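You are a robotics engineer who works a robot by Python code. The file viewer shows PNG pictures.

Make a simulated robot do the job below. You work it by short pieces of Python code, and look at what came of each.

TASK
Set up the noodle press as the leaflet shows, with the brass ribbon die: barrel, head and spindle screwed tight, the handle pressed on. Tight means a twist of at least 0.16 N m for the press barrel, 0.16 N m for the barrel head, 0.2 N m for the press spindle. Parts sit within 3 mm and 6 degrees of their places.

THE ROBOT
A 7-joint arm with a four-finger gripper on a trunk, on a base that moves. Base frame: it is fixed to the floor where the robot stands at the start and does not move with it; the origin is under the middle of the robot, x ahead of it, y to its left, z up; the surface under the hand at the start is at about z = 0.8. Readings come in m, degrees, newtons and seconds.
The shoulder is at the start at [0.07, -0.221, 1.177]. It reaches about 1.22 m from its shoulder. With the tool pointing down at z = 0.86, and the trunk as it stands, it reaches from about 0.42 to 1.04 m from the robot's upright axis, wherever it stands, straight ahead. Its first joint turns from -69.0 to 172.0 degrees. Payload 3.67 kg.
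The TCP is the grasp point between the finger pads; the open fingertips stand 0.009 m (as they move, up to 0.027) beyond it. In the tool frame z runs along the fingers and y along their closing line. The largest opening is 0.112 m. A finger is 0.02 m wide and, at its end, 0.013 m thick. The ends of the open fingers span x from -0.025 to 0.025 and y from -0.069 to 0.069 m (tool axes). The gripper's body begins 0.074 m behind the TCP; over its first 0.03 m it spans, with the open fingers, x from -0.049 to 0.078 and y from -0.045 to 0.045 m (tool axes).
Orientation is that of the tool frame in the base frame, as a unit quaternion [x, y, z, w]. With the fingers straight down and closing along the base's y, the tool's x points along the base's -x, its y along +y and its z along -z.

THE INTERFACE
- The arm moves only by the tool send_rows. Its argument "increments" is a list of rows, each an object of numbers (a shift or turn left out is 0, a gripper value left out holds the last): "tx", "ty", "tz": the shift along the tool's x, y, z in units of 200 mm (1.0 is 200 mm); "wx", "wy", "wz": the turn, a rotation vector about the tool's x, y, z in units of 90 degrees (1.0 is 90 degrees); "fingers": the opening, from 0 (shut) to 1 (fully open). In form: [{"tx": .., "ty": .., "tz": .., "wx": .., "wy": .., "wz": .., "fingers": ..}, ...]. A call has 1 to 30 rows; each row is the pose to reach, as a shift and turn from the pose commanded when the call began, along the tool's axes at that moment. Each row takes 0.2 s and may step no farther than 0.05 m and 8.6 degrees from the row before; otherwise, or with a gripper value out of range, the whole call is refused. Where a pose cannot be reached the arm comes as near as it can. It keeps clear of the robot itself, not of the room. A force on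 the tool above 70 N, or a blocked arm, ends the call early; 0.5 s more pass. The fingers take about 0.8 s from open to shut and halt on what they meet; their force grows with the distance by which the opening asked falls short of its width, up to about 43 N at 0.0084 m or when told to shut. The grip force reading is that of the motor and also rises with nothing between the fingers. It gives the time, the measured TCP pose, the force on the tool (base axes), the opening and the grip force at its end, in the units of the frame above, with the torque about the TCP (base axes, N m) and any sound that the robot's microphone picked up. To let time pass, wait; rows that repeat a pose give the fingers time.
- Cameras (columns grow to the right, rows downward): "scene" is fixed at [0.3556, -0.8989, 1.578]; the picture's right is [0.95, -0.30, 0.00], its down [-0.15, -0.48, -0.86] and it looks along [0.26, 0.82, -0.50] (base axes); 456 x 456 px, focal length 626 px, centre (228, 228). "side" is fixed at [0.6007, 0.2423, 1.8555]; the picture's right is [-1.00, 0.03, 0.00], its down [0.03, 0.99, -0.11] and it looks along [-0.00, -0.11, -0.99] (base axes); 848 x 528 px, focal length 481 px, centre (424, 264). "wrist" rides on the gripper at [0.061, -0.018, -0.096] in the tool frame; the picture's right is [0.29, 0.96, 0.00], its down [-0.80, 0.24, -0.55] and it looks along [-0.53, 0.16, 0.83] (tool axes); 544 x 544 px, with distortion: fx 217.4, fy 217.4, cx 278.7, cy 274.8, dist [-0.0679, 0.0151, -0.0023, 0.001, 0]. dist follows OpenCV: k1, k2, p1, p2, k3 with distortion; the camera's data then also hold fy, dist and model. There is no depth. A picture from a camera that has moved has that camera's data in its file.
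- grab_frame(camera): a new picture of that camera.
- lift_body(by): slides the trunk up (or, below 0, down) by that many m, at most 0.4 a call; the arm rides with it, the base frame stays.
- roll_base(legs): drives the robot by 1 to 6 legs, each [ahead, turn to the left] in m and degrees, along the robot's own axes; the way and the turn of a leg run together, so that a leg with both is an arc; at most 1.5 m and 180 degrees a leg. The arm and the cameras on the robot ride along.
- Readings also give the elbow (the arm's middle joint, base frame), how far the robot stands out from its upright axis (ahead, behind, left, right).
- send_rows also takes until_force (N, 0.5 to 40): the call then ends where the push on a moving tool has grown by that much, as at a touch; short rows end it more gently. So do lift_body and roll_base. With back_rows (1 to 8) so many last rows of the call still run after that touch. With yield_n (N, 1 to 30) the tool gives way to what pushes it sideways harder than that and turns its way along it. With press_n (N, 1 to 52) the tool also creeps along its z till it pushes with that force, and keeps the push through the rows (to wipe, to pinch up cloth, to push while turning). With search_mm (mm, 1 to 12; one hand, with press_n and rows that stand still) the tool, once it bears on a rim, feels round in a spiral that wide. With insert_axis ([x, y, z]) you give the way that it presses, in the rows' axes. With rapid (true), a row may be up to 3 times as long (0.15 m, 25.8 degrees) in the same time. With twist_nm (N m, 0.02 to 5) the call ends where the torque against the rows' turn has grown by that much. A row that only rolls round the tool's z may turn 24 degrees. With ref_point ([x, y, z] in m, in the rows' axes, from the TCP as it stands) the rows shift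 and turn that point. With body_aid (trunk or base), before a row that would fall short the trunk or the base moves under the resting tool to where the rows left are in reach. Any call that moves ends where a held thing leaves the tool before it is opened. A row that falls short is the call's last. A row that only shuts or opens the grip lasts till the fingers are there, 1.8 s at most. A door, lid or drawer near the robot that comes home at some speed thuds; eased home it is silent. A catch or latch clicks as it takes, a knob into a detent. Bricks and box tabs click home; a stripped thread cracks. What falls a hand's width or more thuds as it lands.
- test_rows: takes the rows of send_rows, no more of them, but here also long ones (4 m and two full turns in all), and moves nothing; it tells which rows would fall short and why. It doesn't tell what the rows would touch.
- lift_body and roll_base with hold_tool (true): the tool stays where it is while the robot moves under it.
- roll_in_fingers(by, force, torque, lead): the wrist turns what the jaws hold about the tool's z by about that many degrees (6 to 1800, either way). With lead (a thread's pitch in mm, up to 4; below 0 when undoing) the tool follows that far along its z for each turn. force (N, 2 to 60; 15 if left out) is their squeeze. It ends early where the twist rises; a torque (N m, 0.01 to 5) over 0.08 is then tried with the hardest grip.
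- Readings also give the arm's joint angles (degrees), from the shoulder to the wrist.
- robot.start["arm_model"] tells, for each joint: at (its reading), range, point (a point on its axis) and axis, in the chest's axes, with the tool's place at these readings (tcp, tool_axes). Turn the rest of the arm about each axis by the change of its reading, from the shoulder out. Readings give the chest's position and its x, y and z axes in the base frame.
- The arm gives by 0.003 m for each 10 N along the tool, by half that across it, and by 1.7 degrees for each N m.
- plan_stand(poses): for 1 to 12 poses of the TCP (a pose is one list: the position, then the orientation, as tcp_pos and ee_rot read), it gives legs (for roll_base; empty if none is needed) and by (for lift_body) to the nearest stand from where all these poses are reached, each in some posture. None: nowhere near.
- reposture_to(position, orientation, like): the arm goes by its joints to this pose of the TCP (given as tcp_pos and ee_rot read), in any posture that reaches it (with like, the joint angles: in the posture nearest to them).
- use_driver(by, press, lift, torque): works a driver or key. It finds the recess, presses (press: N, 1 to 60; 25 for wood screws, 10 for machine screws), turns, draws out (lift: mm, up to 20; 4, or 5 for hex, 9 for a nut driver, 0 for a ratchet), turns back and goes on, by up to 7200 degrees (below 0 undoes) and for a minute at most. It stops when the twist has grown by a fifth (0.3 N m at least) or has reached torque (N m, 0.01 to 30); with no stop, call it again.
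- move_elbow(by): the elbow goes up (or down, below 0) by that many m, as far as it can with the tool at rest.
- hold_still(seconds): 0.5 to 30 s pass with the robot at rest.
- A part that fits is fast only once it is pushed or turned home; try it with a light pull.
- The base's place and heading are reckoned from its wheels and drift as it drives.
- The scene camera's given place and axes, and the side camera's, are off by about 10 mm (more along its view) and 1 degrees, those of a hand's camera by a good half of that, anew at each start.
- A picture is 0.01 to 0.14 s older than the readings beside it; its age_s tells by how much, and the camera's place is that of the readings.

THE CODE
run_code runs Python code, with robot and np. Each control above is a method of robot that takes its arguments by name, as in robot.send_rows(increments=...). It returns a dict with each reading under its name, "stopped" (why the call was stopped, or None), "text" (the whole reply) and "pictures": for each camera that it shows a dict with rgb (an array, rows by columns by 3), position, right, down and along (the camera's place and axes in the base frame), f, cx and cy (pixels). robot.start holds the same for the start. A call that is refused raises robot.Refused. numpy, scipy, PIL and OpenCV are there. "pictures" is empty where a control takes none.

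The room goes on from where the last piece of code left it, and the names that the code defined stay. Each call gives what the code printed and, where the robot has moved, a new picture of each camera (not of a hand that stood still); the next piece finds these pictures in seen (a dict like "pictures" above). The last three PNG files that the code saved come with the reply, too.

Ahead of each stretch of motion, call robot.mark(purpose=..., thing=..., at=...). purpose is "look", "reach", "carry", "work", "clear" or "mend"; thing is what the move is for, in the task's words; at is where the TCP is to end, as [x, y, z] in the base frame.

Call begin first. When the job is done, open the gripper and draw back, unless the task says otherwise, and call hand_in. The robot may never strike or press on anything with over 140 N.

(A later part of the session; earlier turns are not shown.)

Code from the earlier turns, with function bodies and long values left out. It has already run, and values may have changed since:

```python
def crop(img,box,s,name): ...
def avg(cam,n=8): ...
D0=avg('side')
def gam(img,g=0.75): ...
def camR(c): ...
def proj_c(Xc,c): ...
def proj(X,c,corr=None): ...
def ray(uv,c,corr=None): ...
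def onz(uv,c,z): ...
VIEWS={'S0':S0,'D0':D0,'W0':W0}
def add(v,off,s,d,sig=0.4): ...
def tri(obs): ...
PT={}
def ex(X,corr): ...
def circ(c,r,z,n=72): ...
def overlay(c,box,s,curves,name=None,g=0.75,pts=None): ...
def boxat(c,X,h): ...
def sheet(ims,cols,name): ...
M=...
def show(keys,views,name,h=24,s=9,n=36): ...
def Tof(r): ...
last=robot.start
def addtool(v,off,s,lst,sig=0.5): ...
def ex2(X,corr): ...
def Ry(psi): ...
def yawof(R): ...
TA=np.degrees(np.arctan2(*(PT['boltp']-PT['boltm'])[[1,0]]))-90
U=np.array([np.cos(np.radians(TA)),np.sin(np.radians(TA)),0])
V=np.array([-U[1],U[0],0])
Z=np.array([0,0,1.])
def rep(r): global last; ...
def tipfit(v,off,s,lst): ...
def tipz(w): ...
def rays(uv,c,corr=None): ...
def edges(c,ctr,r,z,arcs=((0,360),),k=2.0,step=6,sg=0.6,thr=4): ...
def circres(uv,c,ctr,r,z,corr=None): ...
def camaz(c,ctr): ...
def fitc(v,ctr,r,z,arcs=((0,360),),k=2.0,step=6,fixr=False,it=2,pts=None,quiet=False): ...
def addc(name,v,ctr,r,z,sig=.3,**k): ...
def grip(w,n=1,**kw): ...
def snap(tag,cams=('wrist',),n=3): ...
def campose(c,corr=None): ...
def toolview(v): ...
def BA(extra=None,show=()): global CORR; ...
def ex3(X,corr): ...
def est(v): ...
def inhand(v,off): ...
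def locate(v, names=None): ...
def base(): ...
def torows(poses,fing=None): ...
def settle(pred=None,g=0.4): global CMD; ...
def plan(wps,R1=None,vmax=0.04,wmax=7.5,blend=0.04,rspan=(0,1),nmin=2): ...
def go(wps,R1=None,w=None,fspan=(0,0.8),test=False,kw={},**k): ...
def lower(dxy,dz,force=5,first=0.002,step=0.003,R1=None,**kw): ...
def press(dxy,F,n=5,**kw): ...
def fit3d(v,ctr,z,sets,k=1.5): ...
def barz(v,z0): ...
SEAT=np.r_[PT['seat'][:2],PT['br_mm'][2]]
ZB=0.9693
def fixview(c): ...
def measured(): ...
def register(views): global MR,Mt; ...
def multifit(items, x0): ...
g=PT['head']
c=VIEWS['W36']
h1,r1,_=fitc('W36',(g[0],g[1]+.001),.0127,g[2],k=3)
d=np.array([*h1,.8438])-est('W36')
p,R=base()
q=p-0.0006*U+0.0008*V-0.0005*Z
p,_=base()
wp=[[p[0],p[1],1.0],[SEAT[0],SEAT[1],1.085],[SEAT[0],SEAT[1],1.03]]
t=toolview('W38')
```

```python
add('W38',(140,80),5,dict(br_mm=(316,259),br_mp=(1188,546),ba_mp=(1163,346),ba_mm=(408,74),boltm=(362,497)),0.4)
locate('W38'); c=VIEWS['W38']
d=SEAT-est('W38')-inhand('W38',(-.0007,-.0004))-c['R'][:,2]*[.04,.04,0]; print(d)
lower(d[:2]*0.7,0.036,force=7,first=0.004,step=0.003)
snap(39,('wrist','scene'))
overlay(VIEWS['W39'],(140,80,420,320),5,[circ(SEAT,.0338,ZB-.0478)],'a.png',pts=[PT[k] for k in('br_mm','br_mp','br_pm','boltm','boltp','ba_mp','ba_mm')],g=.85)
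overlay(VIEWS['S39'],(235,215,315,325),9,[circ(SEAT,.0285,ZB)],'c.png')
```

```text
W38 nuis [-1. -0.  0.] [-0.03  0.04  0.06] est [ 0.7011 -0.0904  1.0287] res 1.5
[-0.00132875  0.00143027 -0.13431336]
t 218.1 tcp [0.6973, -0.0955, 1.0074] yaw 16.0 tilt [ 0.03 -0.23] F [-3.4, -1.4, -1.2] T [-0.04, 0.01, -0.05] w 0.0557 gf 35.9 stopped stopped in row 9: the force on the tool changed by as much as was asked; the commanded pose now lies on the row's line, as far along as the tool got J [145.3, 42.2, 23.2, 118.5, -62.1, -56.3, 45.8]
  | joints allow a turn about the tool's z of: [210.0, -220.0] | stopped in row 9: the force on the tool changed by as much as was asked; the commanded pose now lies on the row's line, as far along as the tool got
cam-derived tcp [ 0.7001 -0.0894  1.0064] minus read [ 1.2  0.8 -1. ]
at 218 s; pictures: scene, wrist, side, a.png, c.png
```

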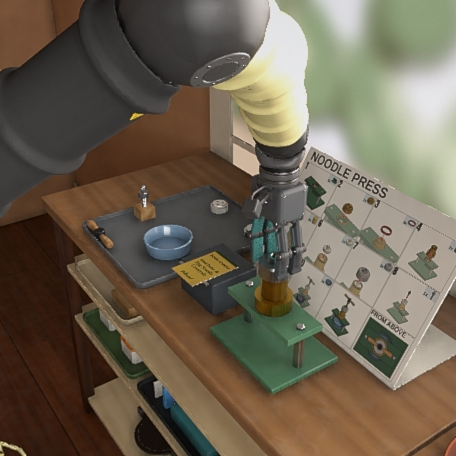

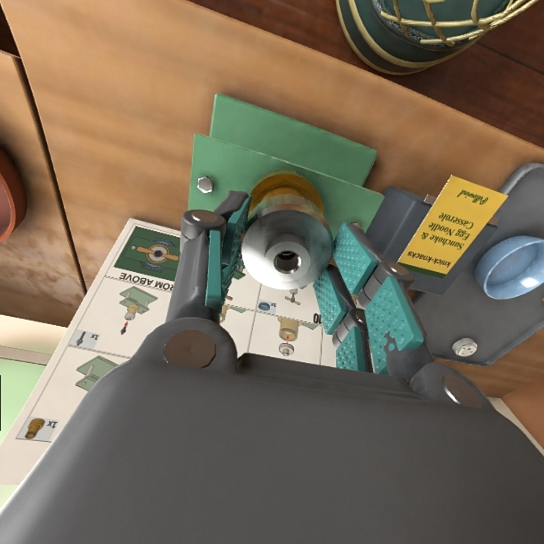

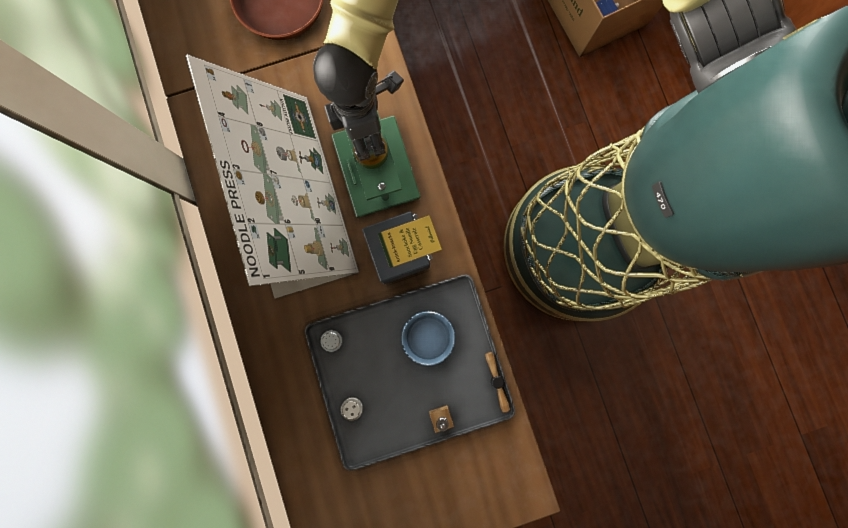

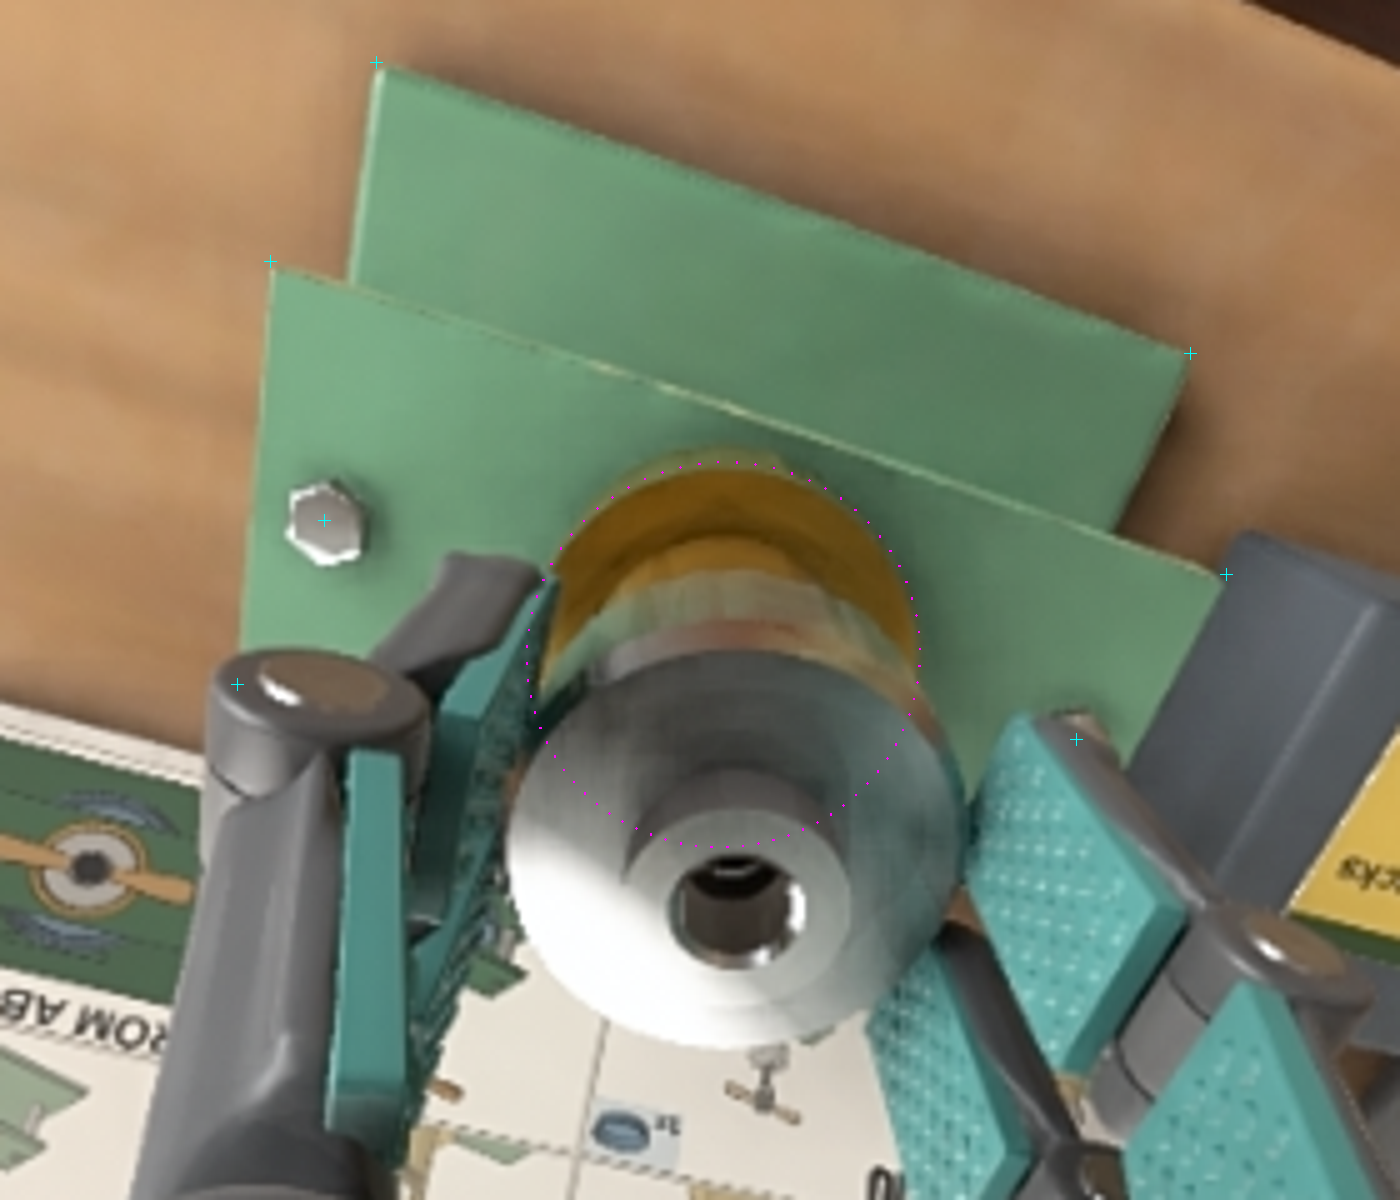

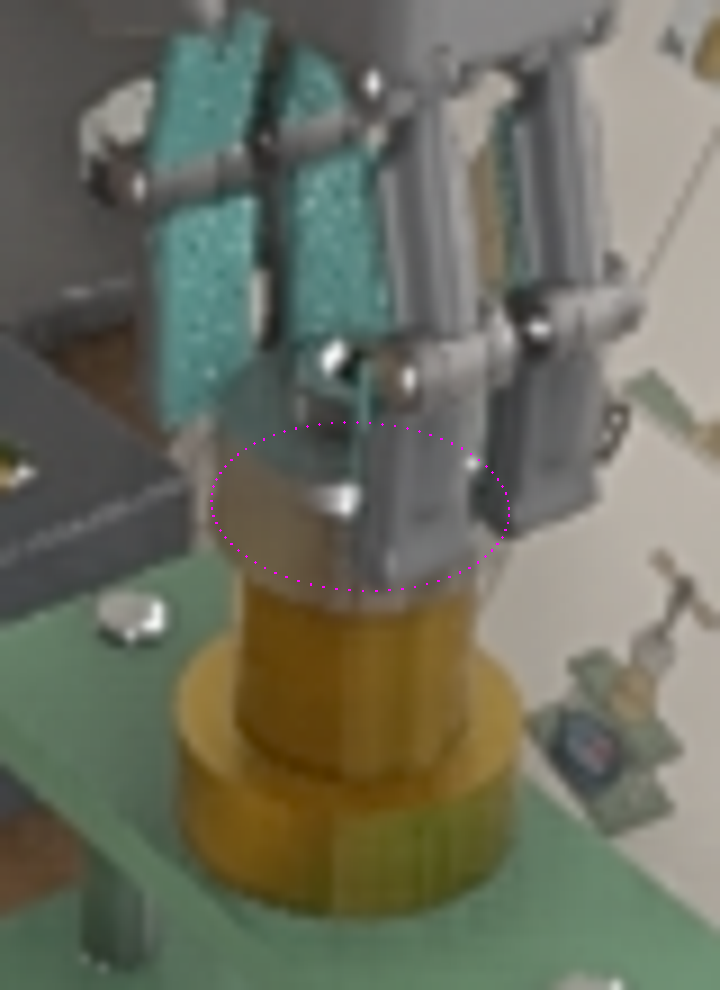

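```python
robot.mark(purpose='work',thing='barrel head',at=[SEAT[0],SEAT[1],1.001])
press((-0.0004,-0.0002),7,n=4)
z0=base()[0][2]
rep(robot.roll_in_fingers(by=1500,force=25,torque=0.26,lead=1.5)); settle()
snap(40,('wrist','scene'))
sheet([overlay(VIEWS[k],(240,235,310,325),10,[circ(SEAT,.0285,ZB)]) for k in('S39','S40')],2,'c.png')
overlay(VIEWS['W40'],(140,40,440,320),5,[circ(SEAT,.0128,.998)],'a.png',pts=[PT[k] for k in('br_mm','br_mp','br_pm','br_pp','boltm','boltp','ba_mp','ba_mm')],g=.85)
```

```text
t 219.2 tcp [0.6973, -0.0955, 1.0074] yaw 16.0 tilt [ 0.03 -0.23] F [-3.0, -2.2, 3.5] T [-0.04, 0.03, 0.04] w 0.0557 gf 35.6 stopped None J [145.3, 42.2, 23.2, 118.5, -62.0, -56.2, 45.8]
  | mean force: [-1.95, -2.92, 3.92] | joints allow a turn about the tool's z of: [210.0, -220.0]
t 288.8 tcp [0.697, -0.0953, 1.0054] yaw -110.5 tilt [0.49 0.9 ] F [0.4, 0.4, 0.6] T [0.01, 0.03, 0.02] w 0.0699 gf 0.1 stopped the twist at the wrist rose to the torque asked for J [151.0, 1.8, -8.7, 119.0, 6.6, -31.5, 113.9]
  | mean force: [-0.15, 0.38, 0.31] | fingers rolled: 1051.0 | strokes: 8 | stopped: the twist at the wrist rose to the torque asked for
cam-derived tcp [ 0.6979 -0.0896  1.0043] minus read [-0.7  0.3 -1.1]
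at 289 s; pictures: scene, wrist, side, c.png, a.png
```

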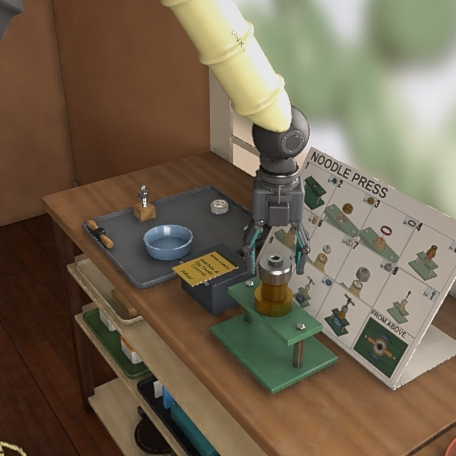

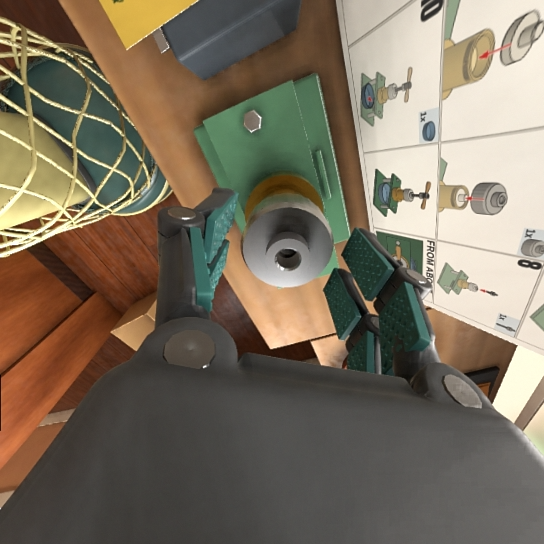

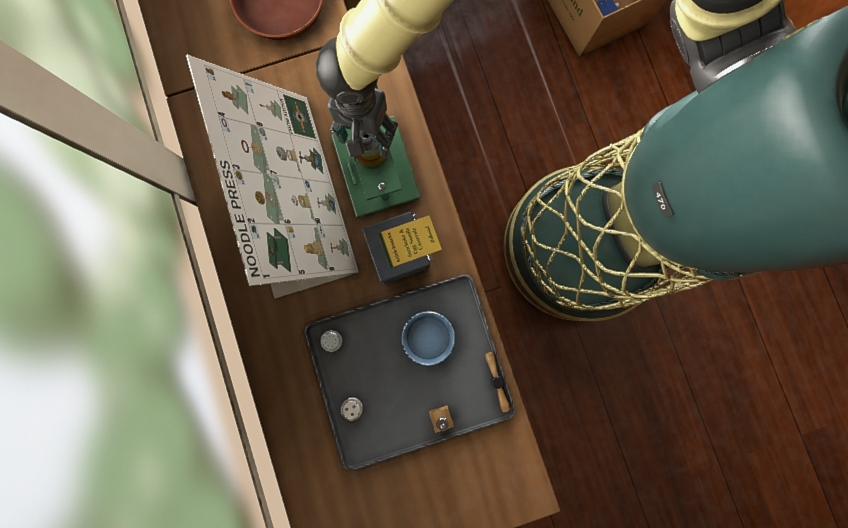

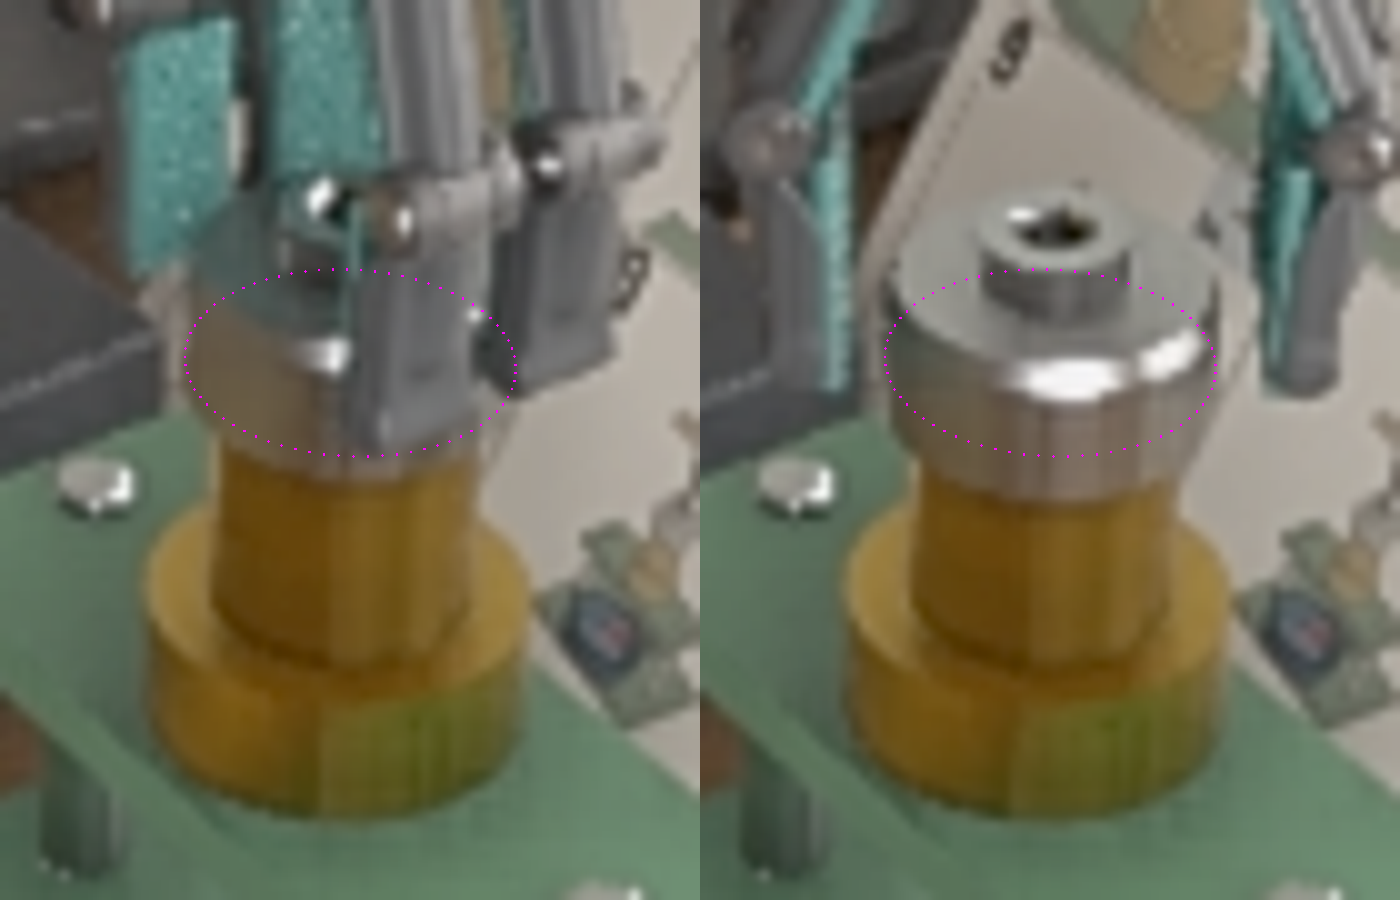

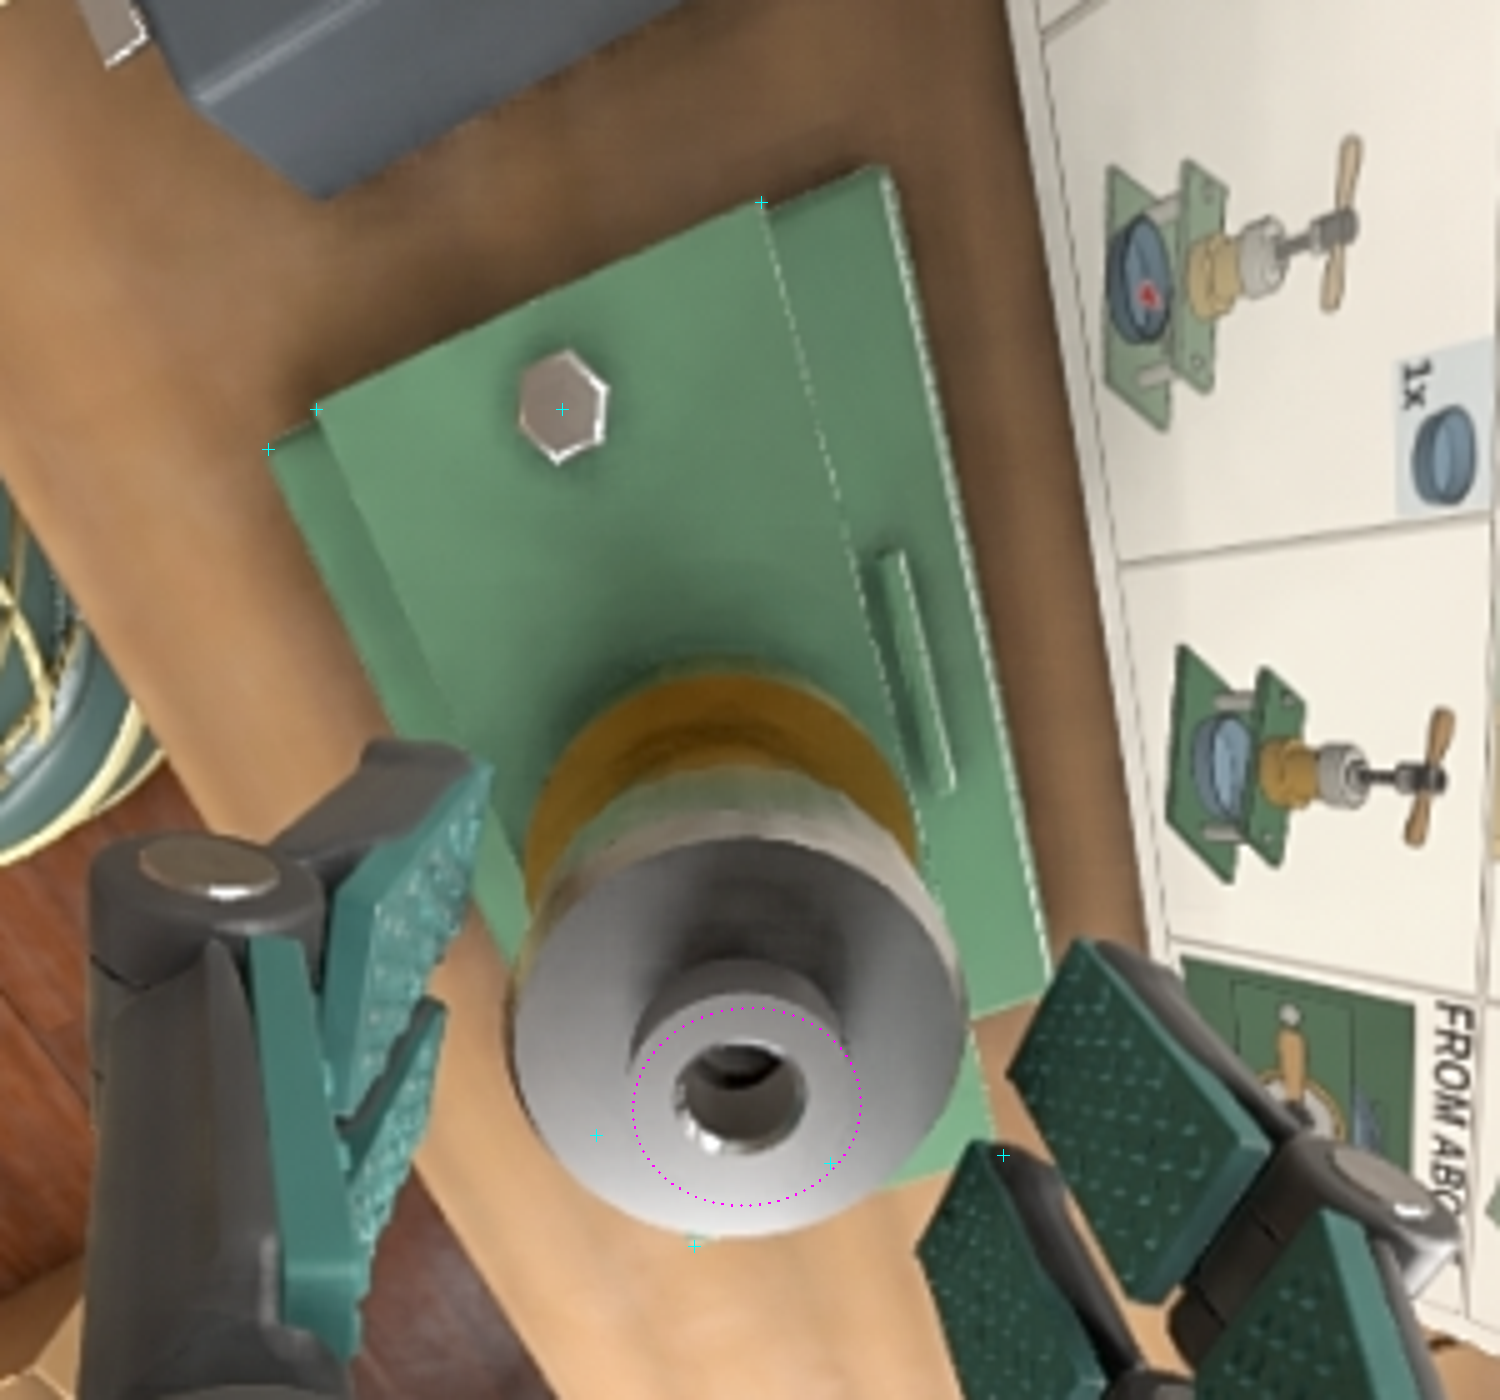

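```python
add('W40',(140,40),5,dict(br_mp=(316,406),br_pp=(762,200),boltp=(563,407),ba_mp=(267,448),ba_pp=(884,170)),0.4)
locate('W40'); c=VIEWS['W40']
for z in(.996,.997,.998): fitc('W40',SEAT,.0128,z,k=4); fitc('W40',SEAT,.0267,z-.0098,k=4)
for z in(.812,.816,.82):
    print(z,[np.round([(onz(np.array([140,40])+np.array(uv)/5,c,z)-SEAT)@A for A in(U,V)],4) for uv in[(880,556),(903,549),(930,797),(955,790)]])
    print('  side',[np.round([(onz(np.array([320,95])+np.array(uv)/7,D0,z)-SEAT)@A for A in(U,V)],4) for uv in[(210,452),(190,457),(258,622),(240,628)]])
for k in('ba_mm','ba_mp','ba_pm','ba_pp','br_mm','br_mp','br_pp','boltm','boltp'): print(k,np.round([(PT[k]-SEAT)@U,(PT[k]-SEAT)@V,PT[k][2]],4))
crop(c['rgb'],(350,50,460,320),6,'a.png').rotate(90,expand=True).save('a.png')
crop(gam(VIEWS['S40']['rgb']),(235,185,320,290),10,'b.png')
```

```text
W40 nuis [-0.1 -0.5  0.2] [ 0.07 -0.04  0.09] est [ 0.6978 -0.0901  1.0045] res 1.7
W40 ctr [ 0.6986 -0.0895] r 0.0130 z 0.9960 n 38 med 0.15
W40 ctr [ 0.6987 -0.0894] r 0.0269 z 0.9862 n 56 med 0.11
W40 ctr [ 0.6985 -0.0889] r 0.0129 z 0.9970 n 39 med 0.14
W40 ctr [ 0.6987 -0.0889] r 0.0266 z 0.9872 n 56 med 0.10
W40 ctr [ 0.6984 -0.0885] r 0.0129 z 0.9980 n 36 med 0.19
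W40 ctr [ 0.6986 -0.0884] r 0.0264 z 0.9882 n 57 med 0.12
0.812 [array([0.0531, 0.0283]), array([0.0586, 0.028 ]), array([ 0.0508, -0.0311]), array([ 0.0575, -0.0316])]
  side [array([ 0.05  , -0.0299]), array([ 0.0565, -0.0303]), array([0.0517, 0.0279]), array([0.0577, 0.028 ])]
0.816 [array([0.0525, 0.0288]), array([0.058 , 0.0284]), array([ 0.0503, -0.0299]), array([ 0.0569, -0.0303])]
  side [array([ 0.0498, -0.0285]), array([ 0.0563, -0.0289]), array([0.0515, 0.0291]), array([0.0574, 0.0292])]
0.82 [array([0.052 , 0.0292]), array([0.0574, 0.0288]), array([ 0.0498, -0.0286]), array([ 0.0563, -0.0291])]
  side [array([ 0.0496, -0.027 ]), array([ 0.0561, -0.0274]), array([0.0513, 0.0303]), array([0.0572, 0.0304])]
ba_mm [-0.0734 -0.0985  0.8088]
ba_mp [-0.0732  0.099   0.8085]
ba_pm [ 0.0736 -0.0984  0.8087]
ba_pp [0.0737 0.0986 0.8087]
br_mm [-0.0379 -0.0897  0.8944]
br_mp [-0.0376  0.0898  0.8942]
br_pp [0.038  0.0895 0.8947]
boltm [ 0.     -0.0751  0.8991]
boltp [-0.0001  0.075   0.8991]
at 289 s; pictures: a.png, b.png
```

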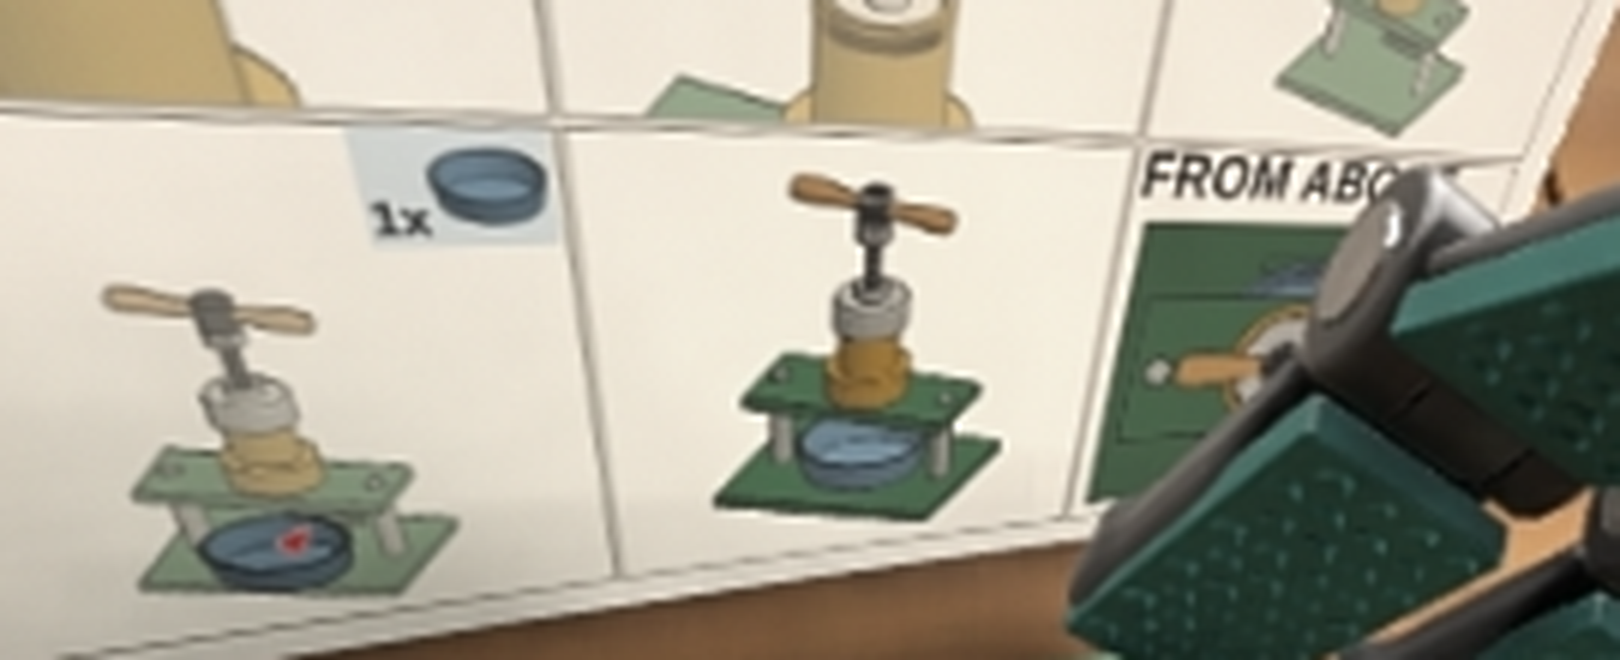

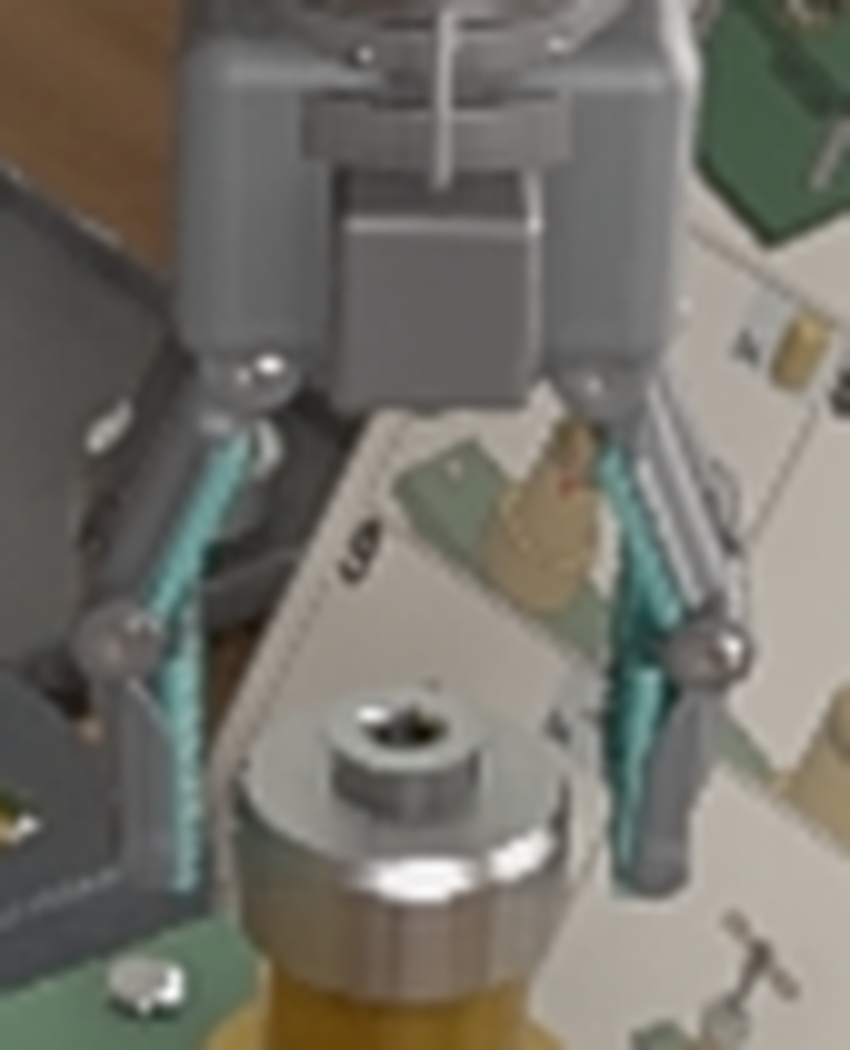

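```python
ZH=0.997
g=PT['spin']; print(g)
M['spin']=[(.0045,g[2]),(.0125,.874),(.0125,.862),(.005,.862),(.005,.835)]
ims=[]
for v,box,s in(('W36',(230,275,300,360),10),('W24',(380,0,460,70),10),('W1',(0,0,1,1),1)):
    if v=='W1': continue
    ims.append(overlay(VIEWS[v],box,s,[circ(g,r,z,36) for r,z in M['spin']]))
sheet(ims,2,'a.png')
az=np.radians(camaz(VIEWS['W37'],g))
overlay(VIEWS['W37'],(245,318,290,362),20,[],'b.png',pts=[[g[0]+.005*np.cos(az),g[1]+.005*np.sin(az),z] for z in np.arange(.835,.86,.003)],g=1.2)
p,_=base()
robot.mark(purpose='reach',thing='press spindle',at=[g[0],g[1],0.887])
wp=[[p[0],p[1],1.075],[g[0],g[1],1.02],[g[0],g[1],0.935]]
go(wp,Ry(TA),w=0.046,fspan=(0.25,0.7),blend=[0.03,0.07],rspan=(0.06,0.85),test=True)
```

```text
[0.56767793 0.46263264 0.88826191]
every row is in reach
at 289 s; pictures: scene, wrist, side, a.png, b.png
```

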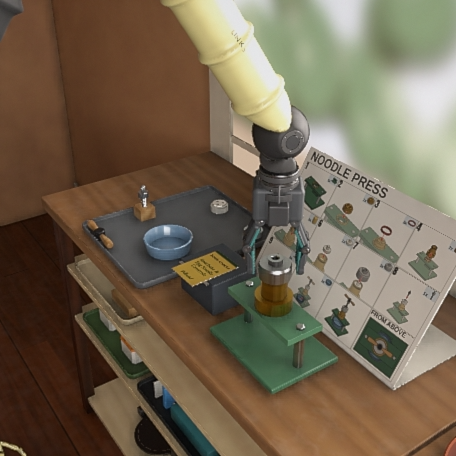

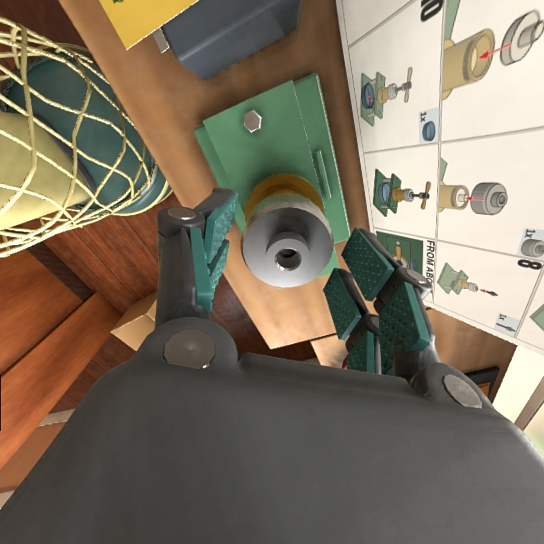

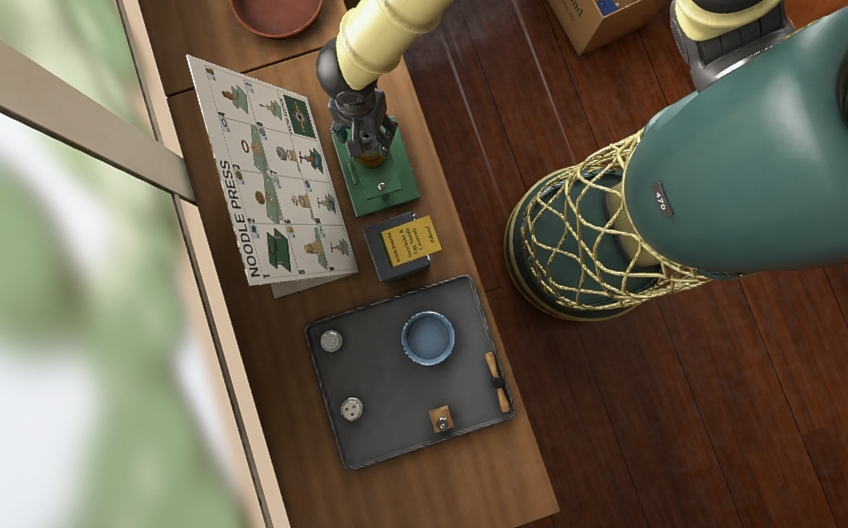

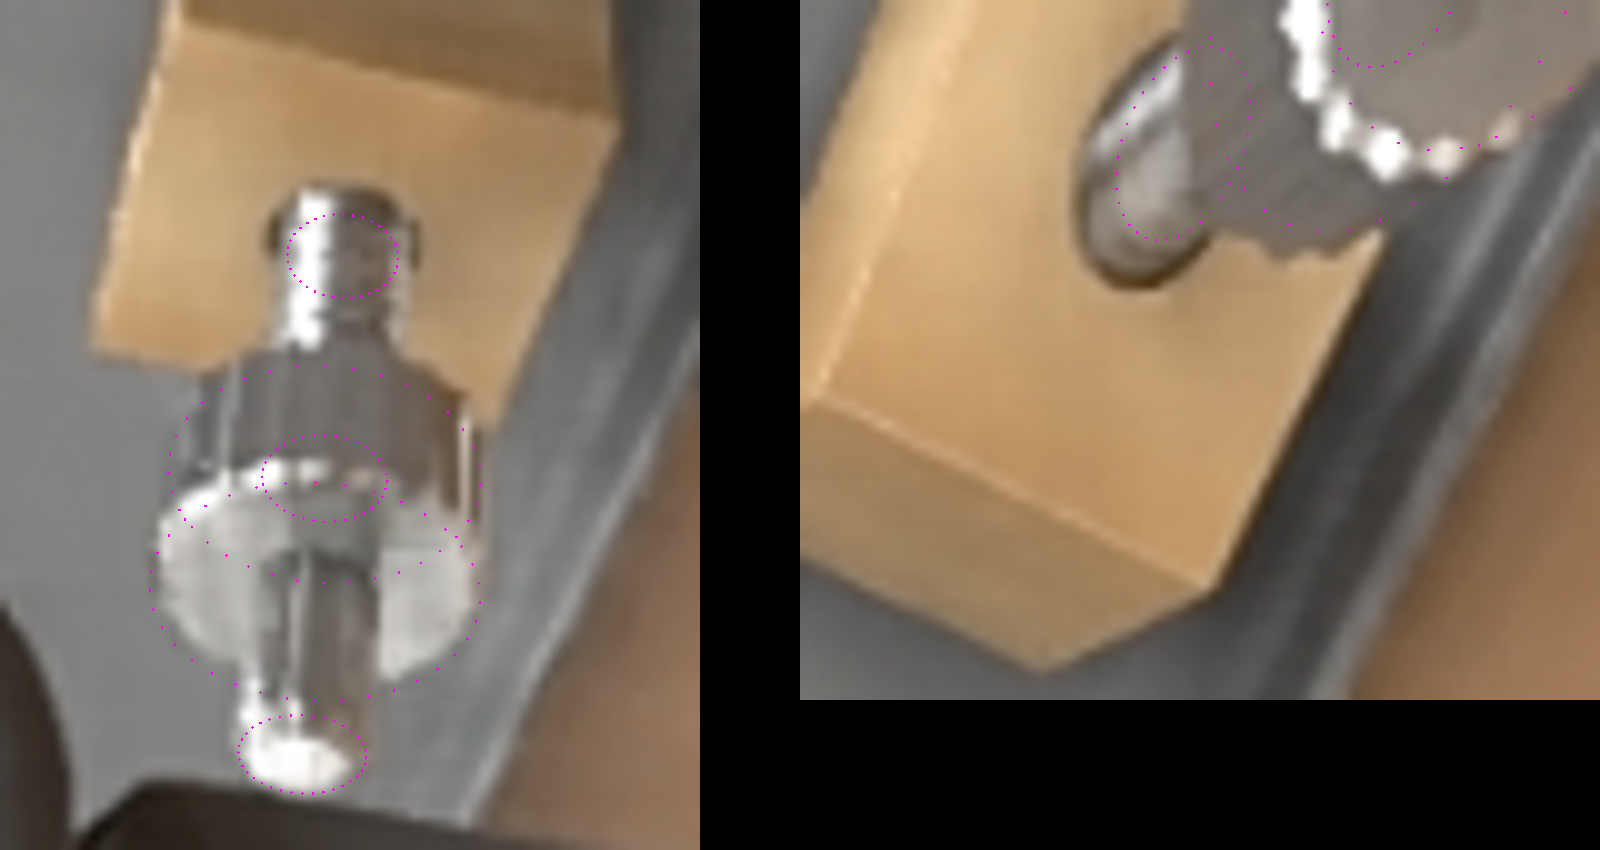

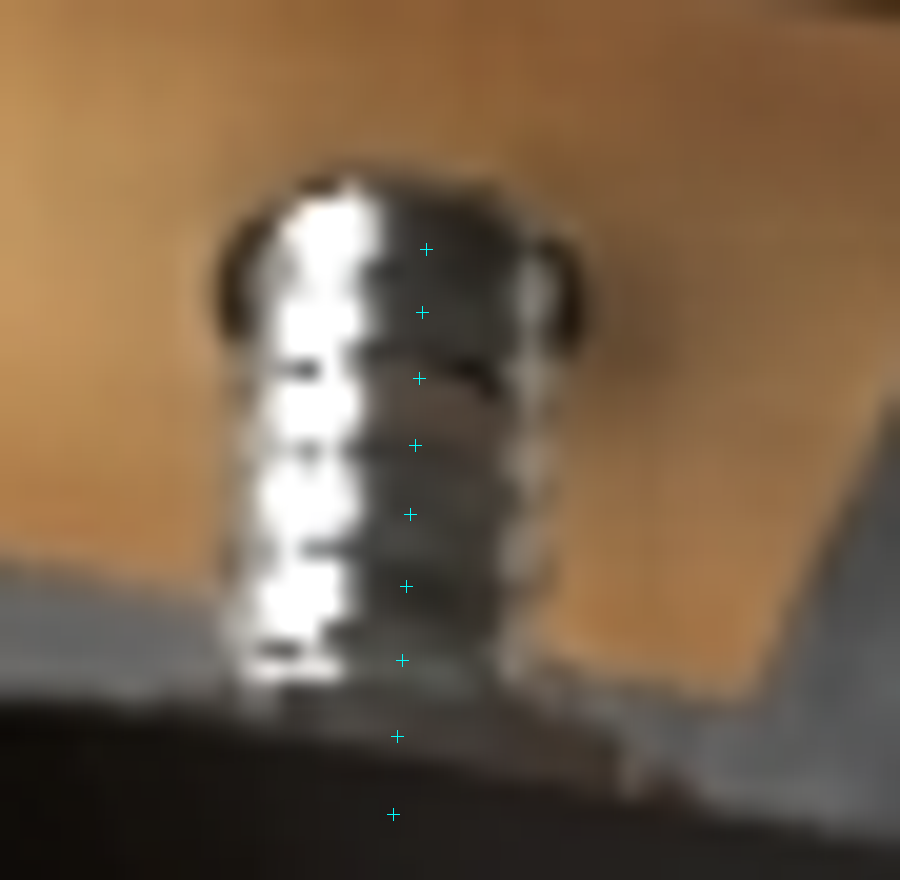

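```python
go(wp,Ry(TA),w=0.046,fspan=(0.25,0.7),blend=[0.03,0.07],rspan=(0.06,0.85)); print(last['elbow'])
snap(41,('wrist','scene','side'))
c=VIEWS['W41']
M['spin']=[(.0045,g[2]),(.0123,.872),(.0123,.859),(.0065,.833)]
overlay(c,(230,170,340,290),9,[circ(g,r,z,36) for r,z in M['spin']],'a.png',g=.85)
overlay(VIEWS['S41'],(235,235,315,335),9,[circ(SEAT,.0128,ZH,24)],'c.png')
```

```text
t 294.3 tcp [0.5764, 0.4586, 0.9317] yaw 15.4 tilt [ 0.03 -0.23] F [-0.3, -0.2, -0.7] T [0.01, 0.07, 0.02] w 0.0462 gf 0.1 stopped None J [126.6, -15.8, 41.0, 85.3, -32.9, -48.7, 62.7]
  | joints allow a turn about the tool's z of: [20.0, -250.0]
  track err mm [ 5.1 -0.9 -3.7] deg [-0.31 -0.02 -0.56]
[0.4781, 0.0912, 1.4465]
cam-derived tcp [0.5728 0.4617 0.9313] minus read [-0.1 -1.1 -0.4]
at 294 s; pictures: scene, wrist, side, a.png, c.png
```

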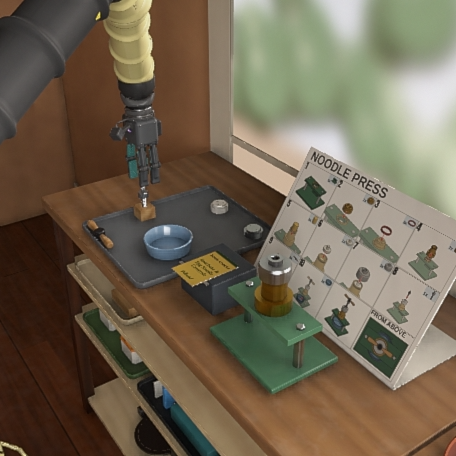

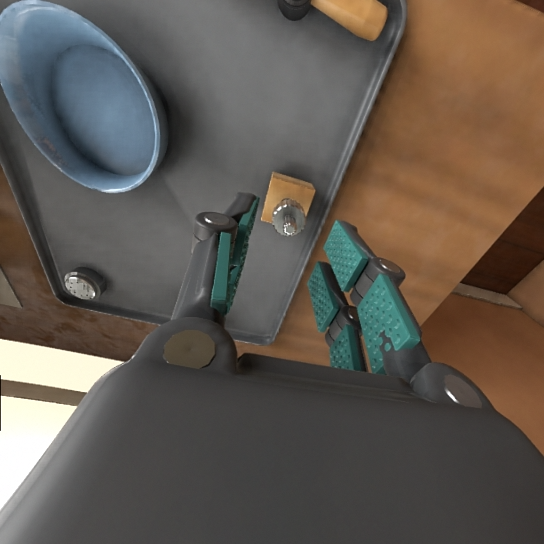

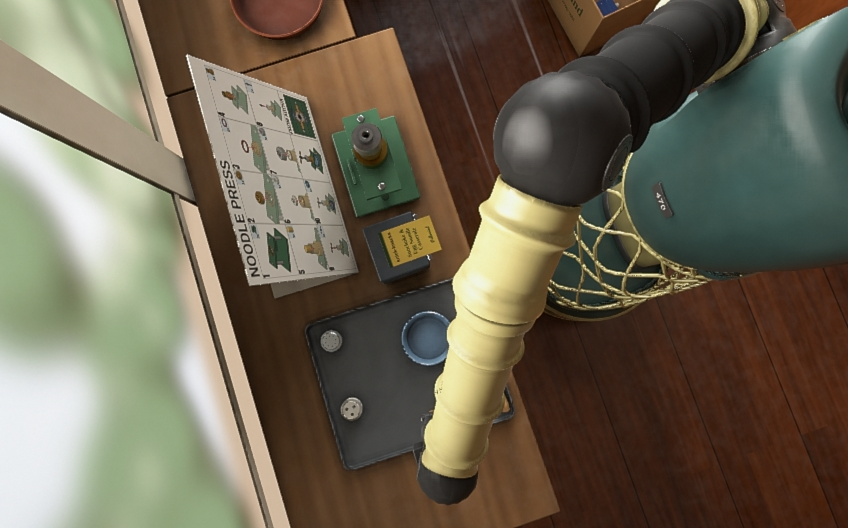

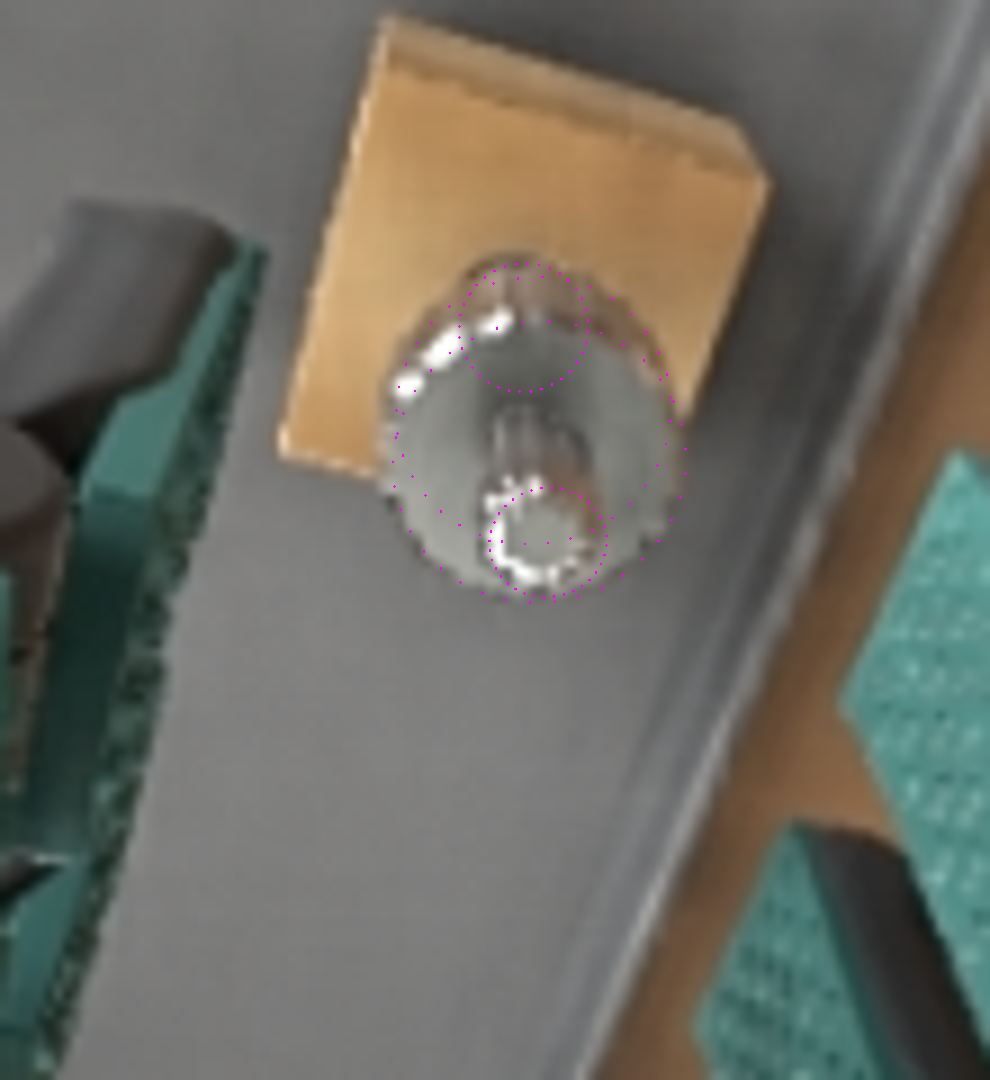

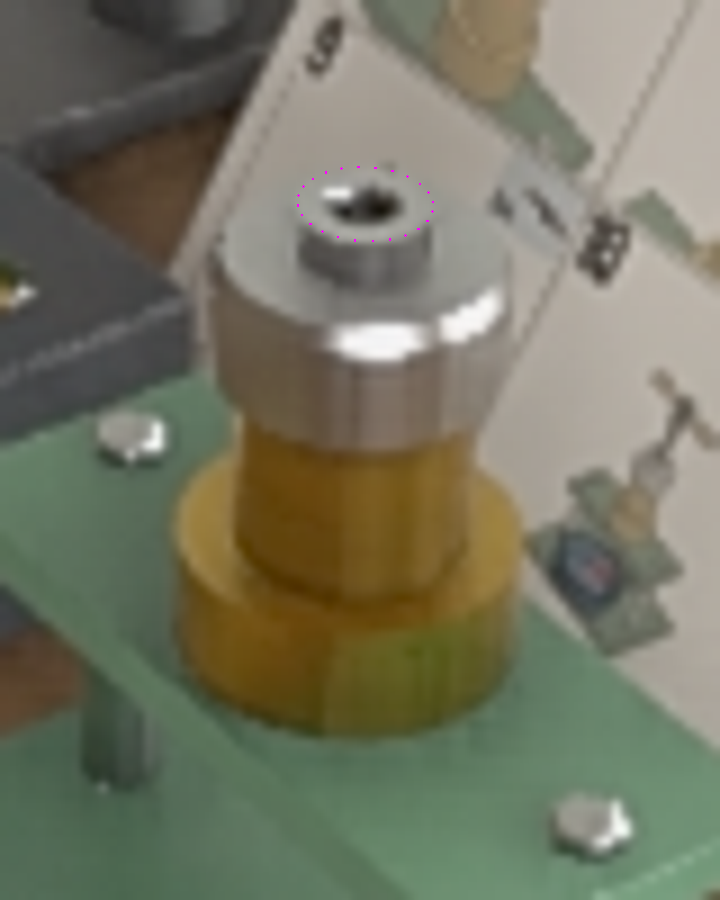

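```python
settle()
a=onz(np.array([230,170])+np.array([542,535])/9,c,.8883); b=onz(np.array([230,170])+np.array([534,455])/9,c,.872); print(a,b)
t0=(a+b)/2
go([[t0[0],t0[1],.915],[t0[0],t0[1],.883]],Ry(TA),vmax=0.012,blend=.008)
snap(42); t=toolview('W42'); zt=.872-VIEWS['W42']['tcp'][2]
overlay(VIEWS[t],(230,190,350,310),8,[circ((0,0),.0123,zt,36),circ((0,0),.0045,zt+.0163,24),circ((0,0),.0065,zt-.039,24)],'a.png',g=.85)
```

```text
[0.56734809 0.46185329 0.8883    ] [0.56701246 0.46163959 0.872     ]
t 296.3 tcp [0.5708, 0.4603, 0.8836] yaw 16.2 tilt [0. 0.] F [0.1, 0.0, 0.6] T [-0.03, -0.02, 0.02] w 0.0462 gf 0.0 stopped None J [122.1, -15.8, 41.2, 85.4, -38.5, -46.3, 65.9]
  | joints allow a turn about the tool's z of: [30.0, -250.0]
  track err mm [-1.1  2.9  0.5] deg [-0.01  0.01  0.35]
cam-derived tcp [0.5661 0.4646 0.8835] minus read [-1.2  0.1 -0.1]
at 296 s; pictures: scene, wrist, side, a.png
```

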